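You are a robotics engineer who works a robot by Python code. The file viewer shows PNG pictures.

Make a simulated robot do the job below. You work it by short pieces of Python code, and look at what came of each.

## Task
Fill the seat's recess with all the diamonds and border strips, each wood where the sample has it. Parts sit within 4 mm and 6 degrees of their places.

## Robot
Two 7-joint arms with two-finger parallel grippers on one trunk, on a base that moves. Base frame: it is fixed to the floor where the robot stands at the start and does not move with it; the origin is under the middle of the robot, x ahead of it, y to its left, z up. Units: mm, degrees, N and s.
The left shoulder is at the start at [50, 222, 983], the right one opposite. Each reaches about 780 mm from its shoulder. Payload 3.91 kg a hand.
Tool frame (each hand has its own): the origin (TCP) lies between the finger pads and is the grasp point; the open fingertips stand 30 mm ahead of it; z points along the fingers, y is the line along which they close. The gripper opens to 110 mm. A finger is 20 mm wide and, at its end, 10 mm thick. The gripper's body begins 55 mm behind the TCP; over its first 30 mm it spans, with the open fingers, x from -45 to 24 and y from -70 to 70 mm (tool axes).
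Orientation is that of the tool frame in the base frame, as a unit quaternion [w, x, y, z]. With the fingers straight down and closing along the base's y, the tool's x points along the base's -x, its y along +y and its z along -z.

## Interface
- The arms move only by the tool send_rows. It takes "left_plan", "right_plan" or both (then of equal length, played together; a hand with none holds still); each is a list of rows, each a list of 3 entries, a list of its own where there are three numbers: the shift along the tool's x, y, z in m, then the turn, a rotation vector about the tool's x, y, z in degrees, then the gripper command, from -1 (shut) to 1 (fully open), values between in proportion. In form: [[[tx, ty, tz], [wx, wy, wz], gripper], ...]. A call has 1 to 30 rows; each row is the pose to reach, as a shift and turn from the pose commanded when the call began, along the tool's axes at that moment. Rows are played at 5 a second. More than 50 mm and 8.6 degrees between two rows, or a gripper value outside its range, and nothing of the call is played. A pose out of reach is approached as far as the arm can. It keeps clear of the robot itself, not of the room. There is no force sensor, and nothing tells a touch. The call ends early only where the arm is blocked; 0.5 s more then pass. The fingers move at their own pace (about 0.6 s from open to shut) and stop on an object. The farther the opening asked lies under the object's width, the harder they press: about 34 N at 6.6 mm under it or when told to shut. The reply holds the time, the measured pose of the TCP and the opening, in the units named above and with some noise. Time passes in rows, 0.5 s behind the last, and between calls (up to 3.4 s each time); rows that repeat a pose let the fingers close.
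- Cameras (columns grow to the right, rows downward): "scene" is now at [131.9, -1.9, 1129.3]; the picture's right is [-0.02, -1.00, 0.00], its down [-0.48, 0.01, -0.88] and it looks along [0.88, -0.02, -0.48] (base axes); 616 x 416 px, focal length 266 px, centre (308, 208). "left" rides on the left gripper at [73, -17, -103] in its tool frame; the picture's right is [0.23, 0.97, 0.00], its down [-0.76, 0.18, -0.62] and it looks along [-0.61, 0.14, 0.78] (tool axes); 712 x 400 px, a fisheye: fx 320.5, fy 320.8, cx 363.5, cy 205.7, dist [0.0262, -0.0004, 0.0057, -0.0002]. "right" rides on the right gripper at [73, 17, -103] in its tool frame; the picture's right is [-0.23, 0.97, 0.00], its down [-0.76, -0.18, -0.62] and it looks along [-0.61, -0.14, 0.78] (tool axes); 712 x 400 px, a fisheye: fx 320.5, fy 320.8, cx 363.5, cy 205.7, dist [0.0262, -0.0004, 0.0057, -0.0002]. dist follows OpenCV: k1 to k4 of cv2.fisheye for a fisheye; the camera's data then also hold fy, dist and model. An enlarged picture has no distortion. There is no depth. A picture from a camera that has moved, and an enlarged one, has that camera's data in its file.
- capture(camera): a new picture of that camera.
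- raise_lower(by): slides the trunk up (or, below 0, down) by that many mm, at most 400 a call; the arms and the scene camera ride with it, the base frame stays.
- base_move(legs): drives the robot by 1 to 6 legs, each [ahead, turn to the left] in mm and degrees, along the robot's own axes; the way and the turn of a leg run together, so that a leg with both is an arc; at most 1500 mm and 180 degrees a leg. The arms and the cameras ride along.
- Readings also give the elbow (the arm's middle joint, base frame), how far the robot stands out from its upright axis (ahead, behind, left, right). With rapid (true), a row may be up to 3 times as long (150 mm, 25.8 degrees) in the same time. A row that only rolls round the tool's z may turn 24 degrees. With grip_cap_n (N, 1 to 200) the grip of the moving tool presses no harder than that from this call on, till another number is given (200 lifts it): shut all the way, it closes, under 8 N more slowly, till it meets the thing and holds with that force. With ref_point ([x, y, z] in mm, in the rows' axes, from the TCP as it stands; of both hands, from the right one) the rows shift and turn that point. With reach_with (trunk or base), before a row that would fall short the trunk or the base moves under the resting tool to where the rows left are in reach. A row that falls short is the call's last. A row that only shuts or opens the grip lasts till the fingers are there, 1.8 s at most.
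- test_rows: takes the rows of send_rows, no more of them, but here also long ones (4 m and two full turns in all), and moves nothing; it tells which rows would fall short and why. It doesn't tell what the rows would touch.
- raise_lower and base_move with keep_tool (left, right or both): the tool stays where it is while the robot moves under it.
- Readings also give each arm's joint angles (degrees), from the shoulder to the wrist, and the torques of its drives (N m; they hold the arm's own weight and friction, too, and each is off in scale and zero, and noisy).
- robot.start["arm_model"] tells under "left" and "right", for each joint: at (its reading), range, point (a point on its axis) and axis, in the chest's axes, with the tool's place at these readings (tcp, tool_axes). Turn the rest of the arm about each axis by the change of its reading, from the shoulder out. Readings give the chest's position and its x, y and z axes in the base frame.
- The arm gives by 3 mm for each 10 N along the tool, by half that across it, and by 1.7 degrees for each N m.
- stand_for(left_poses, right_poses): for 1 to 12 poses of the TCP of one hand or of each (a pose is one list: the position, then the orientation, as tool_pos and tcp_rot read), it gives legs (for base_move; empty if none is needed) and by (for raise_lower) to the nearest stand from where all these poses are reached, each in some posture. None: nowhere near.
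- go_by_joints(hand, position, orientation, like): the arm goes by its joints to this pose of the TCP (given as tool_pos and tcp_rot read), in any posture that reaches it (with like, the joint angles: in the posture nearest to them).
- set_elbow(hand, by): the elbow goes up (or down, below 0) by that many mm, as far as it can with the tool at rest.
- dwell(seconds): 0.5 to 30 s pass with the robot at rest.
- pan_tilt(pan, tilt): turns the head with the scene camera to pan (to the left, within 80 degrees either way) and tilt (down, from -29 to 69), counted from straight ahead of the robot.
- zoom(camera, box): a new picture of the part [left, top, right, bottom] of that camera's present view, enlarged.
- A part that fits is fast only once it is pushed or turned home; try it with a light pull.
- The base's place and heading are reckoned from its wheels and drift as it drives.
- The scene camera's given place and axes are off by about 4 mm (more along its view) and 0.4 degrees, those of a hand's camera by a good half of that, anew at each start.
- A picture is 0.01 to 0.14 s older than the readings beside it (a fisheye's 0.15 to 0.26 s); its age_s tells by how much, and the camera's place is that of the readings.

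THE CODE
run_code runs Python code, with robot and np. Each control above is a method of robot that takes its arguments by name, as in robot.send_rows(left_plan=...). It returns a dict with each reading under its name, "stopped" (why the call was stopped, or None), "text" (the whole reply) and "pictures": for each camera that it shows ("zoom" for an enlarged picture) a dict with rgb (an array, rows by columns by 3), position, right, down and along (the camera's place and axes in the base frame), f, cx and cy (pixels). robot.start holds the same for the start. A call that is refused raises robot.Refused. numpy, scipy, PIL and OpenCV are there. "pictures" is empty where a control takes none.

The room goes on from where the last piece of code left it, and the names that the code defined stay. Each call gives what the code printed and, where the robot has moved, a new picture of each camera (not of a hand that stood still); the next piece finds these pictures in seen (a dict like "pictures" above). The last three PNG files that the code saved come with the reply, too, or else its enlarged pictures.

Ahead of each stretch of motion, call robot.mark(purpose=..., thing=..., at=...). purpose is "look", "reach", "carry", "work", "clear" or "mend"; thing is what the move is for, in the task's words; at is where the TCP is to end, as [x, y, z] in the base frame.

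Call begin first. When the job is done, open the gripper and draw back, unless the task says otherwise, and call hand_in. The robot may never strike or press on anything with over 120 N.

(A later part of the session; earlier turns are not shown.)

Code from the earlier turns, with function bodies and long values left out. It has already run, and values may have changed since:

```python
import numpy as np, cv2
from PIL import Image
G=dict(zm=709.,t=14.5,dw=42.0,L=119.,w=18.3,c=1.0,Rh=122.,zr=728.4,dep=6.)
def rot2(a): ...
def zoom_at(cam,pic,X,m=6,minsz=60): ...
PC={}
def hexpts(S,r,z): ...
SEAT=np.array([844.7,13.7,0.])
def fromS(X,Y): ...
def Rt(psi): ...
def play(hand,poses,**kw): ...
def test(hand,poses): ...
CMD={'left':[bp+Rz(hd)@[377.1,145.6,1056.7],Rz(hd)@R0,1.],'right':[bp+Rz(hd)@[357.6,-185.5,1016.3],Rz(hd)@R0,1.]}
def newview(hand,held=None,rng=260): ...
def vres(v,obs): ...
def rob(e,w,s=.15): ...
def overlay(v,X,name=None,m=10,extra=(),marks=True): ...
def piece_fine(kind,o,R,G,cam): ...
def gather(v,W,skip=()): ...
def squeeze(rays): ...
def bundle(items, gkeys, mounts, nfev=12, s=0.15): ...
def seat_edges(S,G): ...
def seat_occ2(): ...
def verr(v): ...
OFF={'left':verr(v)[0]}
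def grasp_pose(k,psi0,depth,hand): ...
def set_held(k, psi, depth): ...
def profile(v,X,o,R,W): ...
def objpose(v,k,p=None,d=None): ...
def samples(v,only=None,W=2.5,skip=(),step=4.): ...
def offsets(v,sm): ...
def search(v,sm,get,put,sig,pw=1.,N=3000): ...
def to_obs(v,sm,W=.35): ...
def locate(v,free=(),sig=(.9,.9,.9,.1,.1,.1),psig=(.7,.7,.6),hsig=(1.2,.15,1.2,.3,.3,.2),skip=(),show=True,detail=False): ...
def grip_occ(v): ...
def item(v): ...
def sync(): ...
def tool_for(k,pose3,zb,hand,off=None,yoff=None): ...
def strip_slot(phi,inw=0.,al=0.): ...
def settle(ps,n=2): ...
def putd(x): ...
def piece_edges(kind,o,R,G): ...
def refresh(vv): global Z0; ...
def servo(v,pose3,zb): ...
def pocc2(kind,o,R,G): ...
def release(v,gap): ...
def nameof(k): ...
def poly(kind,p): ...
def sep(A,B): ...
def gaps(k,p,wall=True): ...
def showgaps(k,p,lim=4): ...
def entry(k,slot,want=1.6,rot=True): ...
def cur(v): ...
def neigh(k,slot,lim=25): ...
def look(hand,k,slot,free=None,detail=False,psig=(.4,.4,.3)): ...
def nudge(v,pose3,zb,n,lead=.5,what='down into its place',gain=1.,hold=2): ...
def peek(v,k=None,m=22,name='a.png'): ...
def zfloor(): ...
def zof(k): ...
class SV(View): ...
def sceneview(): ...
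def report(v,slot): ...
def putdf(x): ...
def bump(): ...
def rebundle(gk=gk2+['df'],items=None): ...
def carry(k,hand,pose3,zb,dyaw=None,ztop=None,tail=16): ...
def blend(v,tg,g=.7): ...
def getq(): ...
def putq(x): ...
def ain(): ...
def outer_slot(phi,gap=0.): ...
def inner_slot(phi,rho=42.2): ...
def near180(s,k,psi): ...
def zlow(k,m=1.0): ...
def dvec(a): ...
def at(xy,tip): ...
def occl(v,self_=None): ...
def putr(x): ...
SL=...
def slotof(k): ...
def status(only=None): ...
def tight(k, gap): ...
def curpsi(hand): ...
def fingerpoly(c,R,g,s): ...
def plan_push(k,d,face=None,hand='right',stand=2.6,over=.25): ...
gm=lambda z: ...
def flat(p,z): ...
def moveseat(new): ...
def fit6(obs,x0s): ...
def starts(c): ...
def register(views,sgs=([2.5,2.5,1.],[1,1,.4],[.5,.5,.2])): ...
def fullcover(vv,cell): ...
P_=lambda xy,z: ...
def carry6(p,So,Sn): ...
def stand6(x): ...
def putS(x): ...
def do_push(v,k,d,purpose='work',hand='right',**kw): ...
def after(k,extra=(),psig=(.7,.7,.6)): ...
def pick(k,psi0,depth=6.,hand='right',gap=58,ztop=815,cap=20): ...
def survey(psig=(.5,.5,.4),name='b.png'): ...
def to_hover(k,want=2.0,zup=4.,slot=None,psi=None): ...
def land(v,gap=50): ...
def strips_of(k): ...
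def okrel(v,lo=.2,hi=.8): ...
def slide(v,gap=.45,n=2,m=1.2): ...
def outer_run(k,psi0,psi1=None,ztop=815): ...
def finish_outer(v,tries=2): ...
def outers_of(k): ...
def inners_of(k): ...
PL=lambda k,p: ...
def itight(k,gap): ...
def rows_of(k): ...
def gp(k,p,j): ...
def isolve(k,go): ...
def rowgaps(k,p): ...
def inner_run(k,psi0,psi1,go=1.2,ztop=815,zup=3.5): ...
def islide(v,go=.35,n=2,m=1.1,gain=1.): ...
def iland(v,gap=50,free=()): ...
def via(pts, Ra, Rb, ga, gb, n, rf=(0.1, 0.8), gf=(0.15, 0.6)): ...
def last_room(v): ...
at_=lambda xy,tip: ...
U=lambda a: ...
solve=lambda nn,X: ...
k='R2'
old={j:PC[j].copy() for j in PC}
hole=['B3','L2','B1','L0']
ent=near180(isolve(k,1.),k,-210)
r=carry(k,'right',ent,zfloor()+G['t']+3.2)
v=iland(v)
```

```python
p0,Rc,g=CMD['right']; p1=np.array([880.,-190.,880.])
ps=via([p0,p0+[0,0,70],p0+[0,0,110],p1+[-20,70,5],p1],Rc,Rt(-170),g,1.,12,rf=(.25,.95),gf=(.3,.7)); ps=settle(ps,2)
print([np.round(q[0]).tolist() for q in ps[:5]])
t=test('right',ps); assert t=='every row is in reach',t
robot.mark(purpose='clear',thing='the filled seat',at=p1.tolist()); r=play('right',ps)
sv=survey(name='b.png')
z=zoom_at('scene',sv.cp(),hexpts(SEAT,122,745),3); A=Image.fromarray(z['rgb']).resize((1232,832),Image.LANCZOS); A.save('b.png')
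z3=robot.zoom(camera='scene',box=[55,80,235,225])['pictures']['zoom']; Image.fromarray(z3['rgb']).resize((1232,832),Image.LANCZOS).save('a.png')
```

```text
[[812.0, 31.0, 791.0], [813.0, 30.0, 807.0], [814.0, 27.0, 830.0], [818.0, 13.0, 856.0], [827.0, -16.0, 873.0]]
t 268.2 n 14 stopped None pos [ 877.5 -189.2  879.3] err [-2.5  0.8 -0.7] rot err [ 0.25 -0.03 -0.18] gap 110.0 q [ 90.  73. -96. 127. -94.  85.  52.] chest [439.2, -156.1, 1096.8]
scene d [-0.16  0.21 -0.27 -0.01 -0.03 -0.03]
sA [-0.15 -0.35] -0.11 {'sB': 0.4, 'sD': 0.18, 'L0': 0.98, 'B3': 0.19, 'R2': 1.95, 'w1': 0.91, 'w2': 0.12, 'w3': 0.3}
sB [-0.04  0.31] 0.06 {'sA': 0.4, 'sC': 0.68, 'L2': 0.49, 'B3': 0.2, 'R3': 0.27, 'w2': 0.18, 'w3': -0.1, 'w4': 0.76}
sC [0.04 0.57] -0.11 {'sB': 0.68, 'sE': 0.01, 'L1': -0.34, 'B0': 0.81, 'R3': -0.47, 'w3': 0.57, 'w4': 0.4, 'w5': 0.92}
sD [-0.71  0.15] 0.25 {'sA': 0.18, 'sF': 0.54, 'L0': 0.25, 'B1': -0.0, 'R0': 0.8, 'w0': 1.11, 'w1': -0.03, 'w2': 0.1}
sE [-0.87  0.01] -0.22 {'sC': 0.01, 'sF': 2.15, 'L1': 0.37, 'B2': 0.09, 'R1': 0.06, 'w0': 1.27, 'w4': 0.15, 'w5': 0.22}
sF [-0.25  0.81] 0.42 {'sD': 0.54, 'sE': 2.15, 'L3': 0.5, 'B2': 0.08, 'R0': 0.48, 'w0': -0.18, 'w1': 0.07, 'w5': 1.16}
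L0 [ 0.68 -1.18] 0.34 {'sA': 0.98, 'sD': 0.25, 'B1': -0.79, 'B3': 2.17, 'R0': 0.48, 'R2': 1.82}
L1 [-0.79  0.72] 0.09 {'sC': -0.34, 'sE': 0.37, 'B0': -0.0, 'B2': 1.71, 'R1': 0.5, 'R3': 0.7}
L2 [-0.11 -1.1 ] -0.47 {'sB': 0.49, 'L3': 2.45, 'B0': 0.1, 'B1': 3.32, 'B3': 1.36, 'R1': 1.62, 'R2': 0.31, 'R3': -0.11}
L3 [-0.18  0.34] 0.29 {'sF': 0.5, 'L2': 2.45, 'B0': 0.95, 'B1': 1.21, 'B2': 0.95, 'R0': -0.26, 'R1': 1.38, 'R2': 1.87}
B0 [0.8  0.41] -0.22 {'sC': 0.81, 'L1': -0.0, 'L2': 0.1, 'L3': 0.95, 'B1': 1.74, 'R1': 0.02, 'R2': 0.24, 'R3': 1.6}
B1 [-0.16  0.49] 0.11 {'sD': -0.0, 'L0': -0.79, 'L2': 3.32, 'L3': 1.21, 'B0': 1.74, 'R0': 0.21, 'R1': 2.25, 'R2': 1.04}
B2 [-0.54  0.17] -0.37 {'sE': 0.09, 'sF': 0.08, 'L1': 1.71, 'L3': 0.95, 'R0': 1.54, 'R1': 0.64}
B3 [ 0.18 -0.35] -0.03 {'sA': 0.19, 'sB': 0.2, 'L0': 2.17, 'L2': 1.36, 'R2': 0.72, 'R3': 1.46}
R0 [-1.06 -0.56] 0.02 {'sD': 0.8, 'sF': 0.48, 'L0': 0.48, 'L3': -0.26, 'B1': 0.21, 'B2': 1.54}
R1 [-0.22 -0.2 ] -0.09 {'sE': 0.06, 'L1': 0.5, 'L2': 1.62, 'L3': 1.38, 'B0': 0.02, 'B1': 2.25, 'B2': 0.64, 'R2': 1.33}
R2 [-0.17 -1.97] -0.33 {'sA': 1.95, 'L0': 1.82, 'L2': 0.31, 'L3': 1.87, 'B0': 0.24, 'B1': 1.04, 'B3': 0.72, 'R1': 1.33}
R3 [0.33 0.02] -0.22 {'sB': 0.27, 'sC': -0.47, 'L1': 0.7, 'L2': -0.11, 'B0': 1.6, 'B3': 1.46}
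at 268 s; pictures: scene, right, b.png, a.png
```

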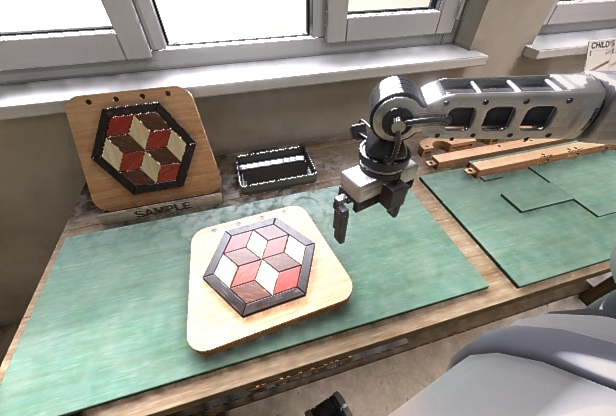

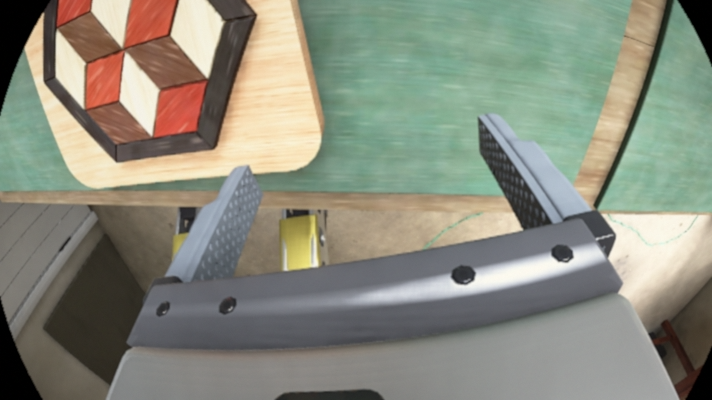

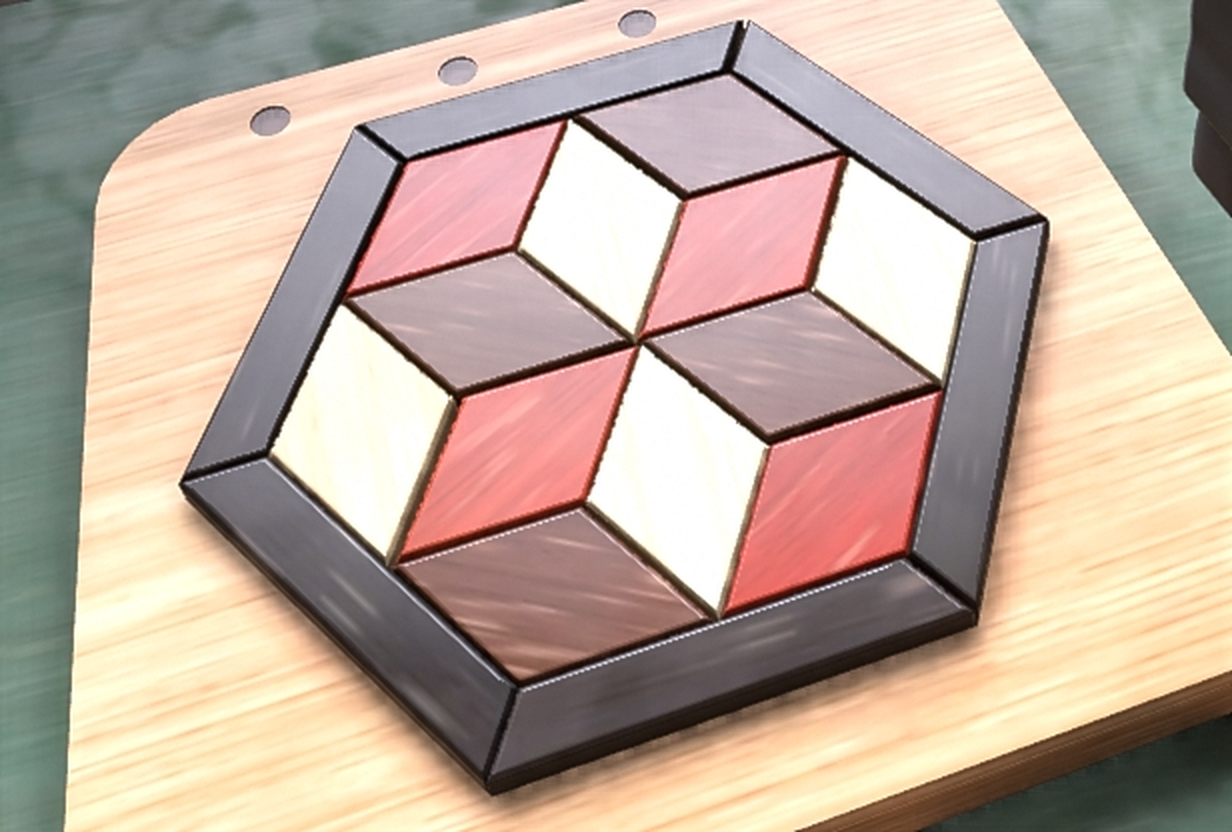

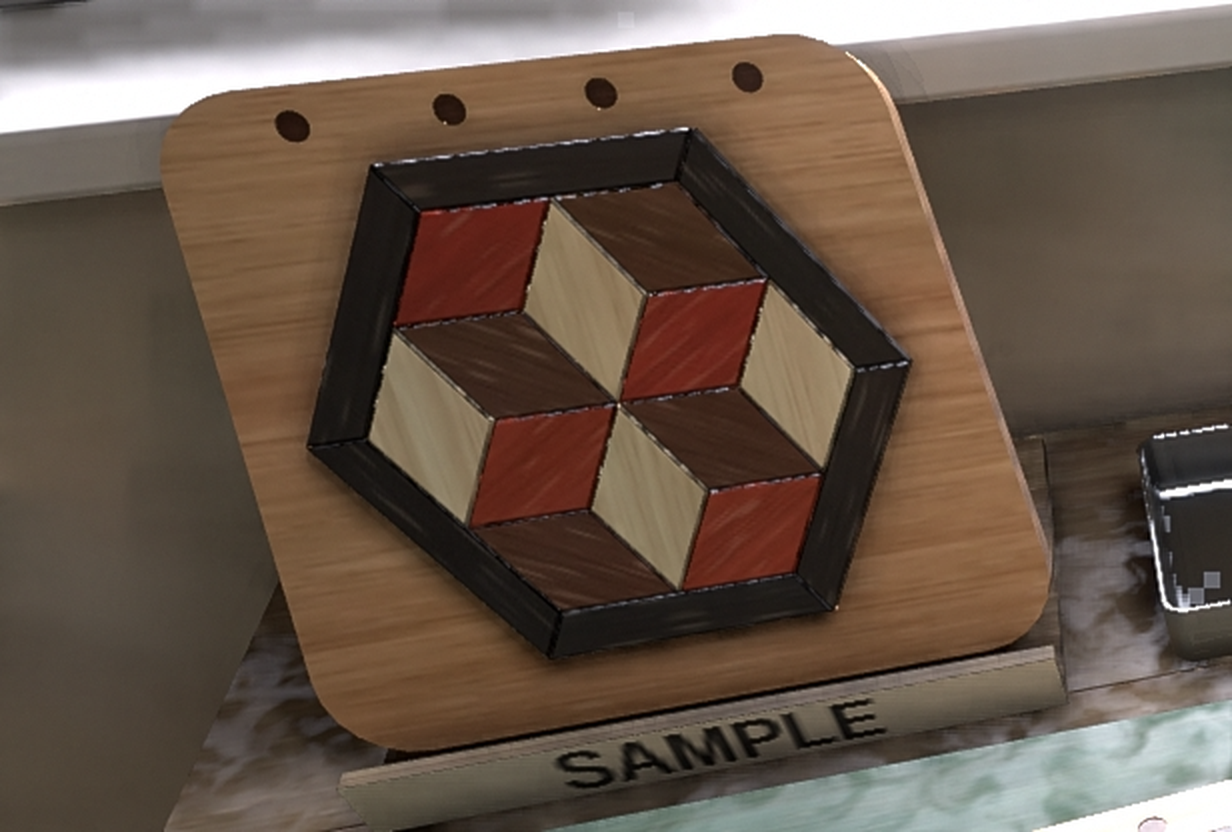

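```python
for rho in (41.1,41.7,42.2):
    w={}
    for j in PC:
        t_,phi=SL[j]
        c=slotof(j)[:2] if t_=='s' else fromS(*(rot2(phi)@[rho*(3**.5 if t_=='o' else 1),0]))
        w[j]=round(float(np.linalg.norm(PC[j][:2]-c)),1)
    print(rho,max(w.values()),w)
print('angle',max(abs((PC[j][2]-slotof(j)[2]+90)%180-90) for j in PC))
print({k_:r[k_] for k_ in r if 'gap' in k_ or 'tool_pos' in k_},CMD['left'][0],CMD['left'][2])
pic=robot.capture(camera='scene')['pictures']['scene']; Image.fromarray(pic['rgb']).resize((1232,832),Image.LANCZOS).save('a.png')
```

```text
41.1 1.6 {'sA': 0.4, 'sB': 0.3, 'sC': 0.6, 'sD': 0.7, 'sE': 0.9, 'sF': 0.8, 'L0': 1.0, 'L1': 1.4, 'L2': 1.6, 'L3': 1.0, 'B0': 0.6, 'B1': 1.5, 'B2': 1.4, 'B3': 1.6, 'R0': 0.7, 'R1': 1.2, 'R2': 1.2, 'R3': 1.6}
41.7 1.6 {'sA': 0.4, 'sB': 0.3, 'sC': 0.6, 'sD': 0.7, 'sE': 0.9, 'sF': 0.8, 'L0': 0.7, 'L1': 0.8, 'L2': 1.3, 'L3': 0.5, 'B0': 0.6, 'B1': 0.9, 'B2': 0.3, 'B3': 0.6, 'R0': 0.3, 'R1': 0.6, 'R2': 1.6, 'R3': 0.6}
42.2 2.0 {'sA': 0.4, 'sB': 0.3, 'sC': 0.6, 'sD': 0.7, 'sE': 0.9, 'sF': 0.8, 'L0': 1.4, 'L1': 1.1, 'L2': 1.1, 'L3': 0.4, 'B0': 0.9, 'B1': 0.5, 'B2': 0.6, 'B3': 0.4, 'R0': 1.2, 'R1': 0.3, 'R2': 2.0, 'R3': 0.3}
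angle 0.4698077451877225
{'left_tool_pos': [554.4, 303.6, 958.7], 'left_finger_gap': 109.7, 'right_tool_pos': [877.5, -189.2, 879.3], 'right_finger_gap': 110.0} [806.76 145.27 960.  ] 1.0
at 268 s; pictures: a.png
```

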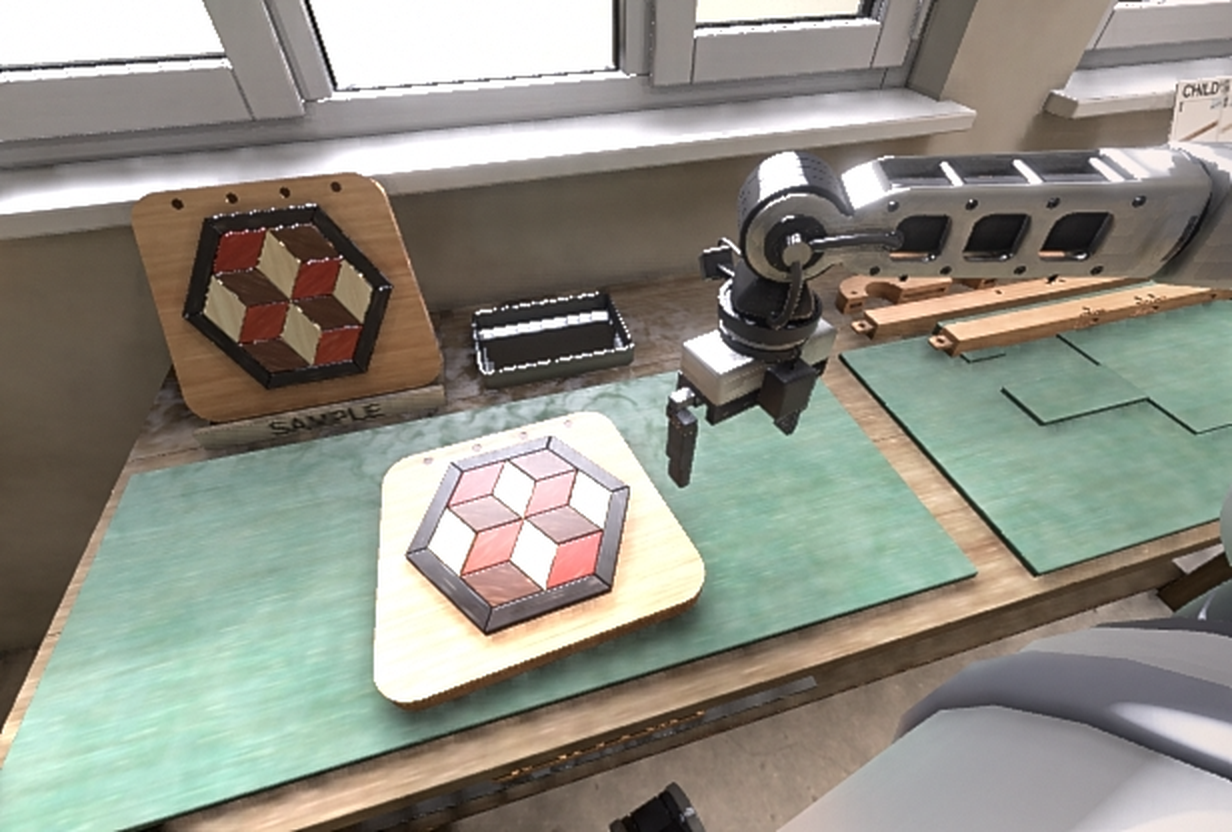

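Request:
hand_in()

```text
Handed in.
```

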